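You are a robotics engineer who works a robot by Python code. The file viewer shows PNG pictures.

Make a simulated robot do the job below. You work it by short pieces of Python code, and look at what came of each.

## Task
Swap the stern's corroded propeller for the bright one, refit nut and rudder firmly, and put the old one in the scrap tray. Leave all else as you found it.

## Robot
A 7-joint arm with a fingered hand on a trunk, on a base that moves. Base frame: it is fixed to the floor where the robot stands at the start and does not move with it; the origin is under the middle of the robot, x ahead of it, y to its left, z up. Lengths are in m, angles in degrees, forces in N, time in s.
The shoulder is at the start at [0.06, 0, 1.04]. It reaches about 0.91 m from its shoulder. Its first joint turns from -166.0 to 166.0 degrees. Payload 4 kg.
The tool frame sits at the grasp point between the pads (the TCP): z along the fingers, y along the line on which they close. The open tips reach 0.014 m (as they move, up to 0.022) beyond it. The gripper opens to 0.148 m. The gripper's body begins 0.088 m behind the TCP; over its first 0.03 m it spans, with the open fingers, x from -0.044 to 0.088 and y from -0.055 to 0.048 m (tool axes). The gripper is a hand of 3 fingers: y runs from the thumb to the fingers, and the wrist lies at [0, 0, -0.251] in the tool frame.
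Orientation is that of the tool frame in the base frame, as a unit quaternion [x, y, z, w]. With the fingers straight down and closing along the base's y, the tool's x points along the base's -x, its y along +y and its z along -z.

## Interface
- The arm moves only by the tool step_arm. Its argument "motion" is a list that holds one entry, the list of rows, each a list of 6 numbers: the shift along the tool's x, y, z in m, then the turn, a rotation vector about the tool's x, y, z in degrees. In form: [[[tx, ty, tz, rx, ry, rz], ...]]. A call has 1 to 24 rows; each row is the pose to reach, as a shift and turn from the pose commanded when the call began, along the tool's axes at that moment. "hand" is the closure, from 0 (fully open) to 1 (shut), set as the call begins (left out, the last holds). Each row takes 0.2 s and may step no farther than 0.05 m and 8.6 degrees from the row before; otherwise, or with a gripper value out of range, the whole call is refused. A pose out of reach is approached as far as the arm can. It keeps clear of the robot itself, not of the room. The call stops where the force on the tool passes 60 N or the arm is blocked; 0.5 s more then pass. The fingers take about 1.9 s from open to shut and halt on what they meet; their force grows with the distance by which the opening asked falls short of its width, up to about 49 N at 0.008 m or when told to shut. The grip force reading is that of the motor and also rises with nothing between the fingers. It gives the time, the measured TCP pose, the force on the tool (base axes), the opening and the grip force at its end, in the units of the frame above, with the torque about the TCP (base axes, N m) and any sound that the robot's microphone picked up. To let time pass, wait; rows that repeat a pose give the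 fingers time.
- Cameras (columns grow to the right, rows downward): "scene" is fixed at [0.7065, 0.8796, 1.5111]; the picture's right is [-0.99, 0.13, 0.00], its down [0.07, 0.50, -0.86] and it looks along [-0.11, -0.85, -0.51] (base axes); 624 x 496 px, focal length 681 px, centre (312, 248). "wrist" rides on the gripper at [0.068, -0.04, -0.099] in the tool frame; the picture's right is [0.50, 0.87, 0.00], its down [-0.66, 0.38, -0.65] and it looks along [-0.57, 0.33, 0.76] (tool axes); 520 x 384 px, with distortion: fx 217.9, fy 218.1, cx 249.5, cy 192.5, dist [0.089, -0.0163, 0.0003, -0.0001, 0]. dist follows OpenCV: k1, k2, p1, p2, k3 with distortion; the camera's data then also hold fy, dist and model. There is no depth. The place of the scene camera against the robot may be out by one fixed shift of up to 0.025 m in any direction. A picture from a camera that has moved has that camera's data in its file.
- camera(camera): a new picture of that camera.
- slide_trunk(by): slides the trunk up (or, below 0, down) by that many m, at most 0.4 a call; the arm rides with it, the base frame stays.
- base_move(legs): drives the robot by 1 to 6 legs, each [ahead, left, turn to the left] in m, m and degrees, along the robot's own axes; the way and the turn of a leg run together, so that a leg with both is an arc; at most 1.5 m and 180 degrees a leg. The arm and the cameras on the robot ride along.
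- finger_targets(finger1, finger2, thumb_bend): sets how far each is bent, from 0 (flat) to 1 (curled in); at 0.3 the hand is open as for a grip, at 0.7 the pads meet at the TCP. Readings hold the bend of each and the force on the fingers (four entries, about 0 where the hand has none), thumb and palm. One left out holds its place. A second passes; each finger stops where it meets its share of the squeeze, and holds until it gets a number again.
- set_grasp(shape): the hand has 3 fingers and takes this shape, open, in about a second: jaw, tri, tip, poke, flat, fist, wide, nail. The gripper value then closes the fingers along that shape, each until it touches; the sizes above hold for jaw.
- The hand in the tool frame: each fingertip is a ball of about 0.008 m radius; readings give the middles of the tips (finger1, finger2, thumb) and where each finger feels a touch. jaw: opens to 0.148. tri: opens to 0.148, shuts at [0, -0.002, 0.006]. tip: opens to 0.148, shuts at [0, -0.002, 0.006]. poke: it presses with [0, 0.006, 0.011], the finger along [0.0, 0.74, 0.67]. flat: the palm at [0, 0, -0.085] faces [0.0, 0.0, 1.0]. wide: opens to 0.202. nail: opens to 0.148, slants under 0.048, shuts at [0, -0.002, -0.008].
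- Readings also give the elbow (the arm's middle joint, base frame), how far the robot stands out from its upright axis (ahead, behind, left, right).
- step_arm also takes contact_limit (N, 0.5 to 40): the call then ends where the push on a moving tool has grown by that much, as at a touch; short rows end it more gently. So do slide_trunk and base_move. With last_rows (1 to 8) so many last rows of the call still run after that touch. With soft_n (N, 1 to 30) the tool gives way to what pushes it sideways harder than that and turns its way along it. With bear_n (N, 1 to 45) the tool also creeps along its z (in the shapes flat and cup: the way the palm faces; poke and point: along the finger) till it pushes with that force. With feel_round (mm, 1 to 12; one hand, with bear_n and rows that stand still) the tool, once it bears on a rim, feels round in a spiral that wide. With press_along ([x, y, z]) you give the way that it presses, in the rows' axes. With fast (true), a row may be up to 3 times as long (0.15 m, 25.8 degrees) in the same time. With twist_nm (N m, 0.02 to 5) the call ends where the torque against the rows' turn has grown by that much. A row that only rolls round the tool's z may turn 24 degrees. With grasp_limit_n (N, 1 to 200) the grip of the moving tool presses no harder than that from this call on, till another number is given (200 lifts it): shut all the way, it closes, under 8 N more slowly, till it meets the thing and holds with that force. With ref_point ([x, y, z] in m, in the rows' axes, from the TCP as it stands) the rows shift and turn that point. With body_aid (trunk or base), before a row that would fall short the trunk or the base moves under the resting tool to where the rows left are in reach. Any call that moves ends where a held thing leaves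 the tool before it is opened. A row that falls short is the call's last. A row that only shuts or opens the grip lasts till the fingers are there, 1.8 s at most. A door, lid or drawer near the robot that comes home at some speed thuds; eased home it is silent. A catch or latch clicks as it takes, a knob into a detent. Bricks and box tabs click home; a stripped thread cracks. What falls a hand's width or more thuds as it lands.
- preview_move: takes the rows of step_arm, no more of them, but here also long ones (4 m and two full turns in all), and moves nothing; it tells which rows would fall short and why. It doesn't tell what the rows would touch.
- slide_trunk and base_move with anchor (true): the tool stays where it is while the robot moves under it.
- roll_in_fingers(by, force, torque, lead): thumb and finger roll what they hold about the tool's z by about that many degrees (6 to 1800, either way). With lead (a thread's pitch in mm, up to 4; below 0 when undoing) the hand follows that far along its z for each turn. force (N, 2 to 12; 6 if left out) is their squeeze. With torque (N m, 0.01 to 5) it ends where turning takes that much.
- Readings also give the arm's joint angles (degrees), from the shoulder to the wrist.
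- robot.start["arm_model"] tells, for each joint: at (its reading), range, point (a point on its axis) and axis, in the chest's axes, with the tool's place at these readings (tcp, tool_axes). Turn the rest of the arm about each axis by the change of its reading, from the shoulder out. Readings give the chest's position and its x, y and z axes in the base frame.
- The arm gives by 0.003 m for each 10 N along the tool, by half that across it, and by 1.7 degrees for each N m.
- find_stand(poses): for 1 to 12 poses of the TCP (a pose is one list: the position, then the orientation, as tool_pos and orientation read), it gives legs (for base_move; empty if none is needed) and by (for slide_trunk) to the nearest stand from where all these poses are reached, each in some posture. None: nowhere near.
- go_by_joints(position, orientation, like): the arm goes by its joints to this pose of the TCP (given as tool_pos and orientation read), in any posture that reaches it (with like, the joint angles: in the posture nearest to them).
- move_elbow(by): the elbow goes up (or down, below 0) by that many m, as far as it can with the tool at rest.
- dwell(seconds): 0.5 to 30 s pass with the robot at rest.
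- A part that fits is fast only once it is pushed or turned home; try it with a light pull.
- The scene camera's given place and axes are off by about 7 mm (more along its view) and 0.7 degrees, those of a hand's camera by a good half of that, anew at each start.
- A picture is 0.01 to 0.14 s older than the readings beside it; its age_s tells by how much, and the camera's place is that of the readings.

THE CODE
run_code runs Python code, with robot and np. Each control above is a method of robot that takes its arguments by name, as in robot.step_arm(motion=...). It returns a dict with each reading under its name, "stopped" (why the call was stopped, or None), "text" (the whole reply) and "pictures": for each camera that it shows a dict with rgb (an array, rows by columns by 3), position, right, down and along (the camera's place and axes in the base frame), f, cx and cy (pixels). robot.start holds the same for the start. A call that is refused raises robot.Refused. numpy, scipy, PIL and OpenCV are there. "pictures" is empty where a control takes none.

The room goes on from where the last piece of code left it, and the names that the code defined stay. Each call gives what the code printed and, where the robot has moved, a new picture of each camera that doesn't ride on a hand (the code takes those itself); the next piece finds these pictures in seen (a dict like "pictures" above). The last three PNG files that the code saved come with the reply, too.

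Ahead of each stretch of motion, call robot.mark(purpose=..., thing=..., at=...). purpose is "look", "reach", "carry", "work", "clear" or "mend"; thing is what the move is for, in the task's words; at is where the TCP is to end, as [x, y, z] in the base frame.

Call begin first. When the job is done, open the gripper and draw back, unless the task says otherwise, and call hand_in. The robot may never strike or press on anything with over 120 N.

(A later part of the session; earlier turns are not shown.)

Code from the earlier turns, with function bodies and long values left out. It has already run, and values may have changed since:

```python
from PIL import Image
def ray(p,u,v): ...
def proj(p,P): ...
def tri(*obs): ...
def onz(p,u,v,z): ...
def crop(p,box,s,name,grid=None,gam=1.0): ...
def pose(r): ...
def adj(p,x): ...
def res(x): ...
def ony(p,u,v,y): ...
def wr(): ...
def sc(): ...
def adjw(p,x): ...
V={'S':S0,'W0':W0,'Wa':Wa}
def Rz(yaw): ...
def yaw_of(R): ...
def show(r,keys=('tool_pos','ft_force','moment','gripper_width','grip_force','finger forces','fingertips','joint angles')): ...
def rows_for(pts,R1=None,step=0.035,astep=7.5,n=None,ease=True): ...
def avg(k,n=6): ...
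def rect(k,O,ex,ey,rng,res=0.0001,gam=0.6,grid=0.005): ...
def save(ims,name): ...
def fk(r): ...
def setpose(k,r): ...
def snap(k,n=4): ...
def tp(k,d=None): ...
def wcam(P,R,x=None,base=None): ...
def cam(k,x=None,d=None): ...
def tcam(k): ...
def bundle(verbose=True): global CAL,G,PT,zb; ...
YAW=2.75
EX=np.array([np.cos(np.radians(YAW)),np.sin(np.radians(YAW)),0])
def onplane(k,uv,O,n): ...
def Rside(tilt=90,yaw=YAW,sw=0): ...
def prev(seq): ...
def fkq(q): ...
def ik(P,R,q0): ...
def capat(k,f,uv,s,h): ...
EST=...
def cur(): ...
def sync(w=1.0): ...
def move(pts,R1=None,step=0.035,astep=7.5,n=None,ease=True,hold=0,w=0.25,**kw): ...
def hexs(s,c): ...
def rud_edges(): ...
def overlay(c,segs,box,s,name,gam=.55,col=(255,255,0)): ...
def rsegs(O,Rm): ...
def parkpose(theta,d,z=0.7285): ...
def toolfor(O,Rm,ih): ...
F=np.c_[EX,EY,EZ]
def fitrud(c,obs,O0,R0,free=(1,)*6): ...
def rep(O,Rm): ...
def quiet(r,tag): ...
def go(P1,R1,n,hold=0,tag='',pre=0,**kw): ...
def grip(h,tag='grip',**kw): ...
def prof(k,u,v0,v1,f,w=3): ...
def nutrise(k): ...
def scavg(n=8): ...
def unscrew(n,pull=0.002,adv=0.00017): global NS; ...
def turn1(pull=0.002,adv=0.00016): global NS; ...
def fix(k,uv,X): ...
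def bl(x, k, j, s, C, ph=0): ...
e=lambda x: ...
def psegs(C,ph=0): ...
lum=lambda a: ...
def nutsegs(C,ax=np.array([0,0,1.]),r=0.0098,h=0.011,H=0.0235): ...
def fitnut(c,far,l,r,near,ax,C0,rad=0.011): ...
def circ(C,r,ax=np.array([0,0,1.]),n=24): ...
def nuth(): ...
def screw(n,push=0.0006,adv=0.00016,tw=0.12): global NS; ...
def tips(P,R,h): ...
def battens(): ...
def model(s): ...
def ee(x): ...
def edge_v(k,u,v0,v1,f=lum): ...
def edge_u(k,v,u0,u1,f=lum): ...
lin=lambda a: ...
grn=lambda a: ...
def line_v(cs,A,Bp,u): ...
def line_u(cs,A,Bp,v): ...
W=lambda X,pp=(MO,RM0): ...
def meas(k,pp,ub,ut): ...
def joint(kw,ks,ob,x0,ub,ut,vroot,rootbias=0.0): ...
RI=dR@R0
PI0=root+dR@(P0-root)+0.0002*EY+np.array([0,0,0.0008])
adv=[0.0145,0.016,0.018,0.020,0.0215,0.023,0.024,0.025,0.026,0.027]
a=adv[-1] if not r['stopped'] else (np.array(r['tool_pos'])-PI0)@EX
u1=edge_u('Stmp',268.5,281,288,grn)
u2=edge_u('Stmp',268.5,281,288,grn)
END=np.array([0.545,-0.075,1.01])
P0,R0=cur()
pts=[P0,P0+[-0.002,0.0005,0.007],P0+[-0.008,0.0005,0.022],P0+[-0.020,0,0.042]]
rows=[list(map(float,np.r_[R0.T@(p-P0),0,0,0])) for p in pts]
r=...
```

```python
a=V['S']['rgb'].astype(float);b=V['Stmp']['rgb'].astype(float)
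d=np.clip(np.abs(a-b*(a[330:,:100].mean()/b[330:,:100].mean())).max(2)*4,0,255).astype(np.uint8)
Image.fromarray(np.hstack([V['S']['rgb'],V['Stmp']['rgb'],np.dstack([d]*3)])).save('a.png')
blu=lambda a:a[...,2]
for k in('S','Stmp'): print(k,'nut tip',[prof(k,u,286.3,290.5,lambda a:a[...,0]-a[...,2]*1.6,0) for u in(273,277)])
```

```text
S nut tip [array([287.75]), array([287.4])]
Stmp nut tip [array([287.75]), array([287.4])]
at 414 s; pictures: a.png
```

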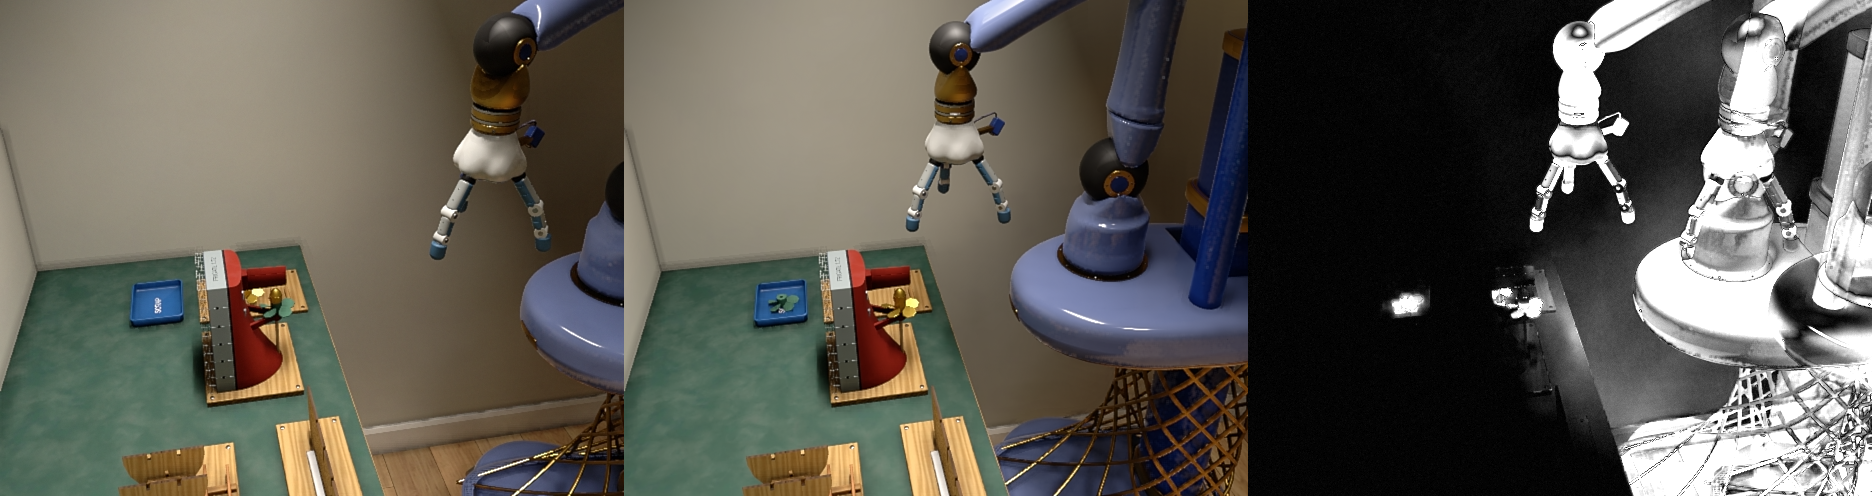

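Request:
hand_in()

```text
Handed in.
```

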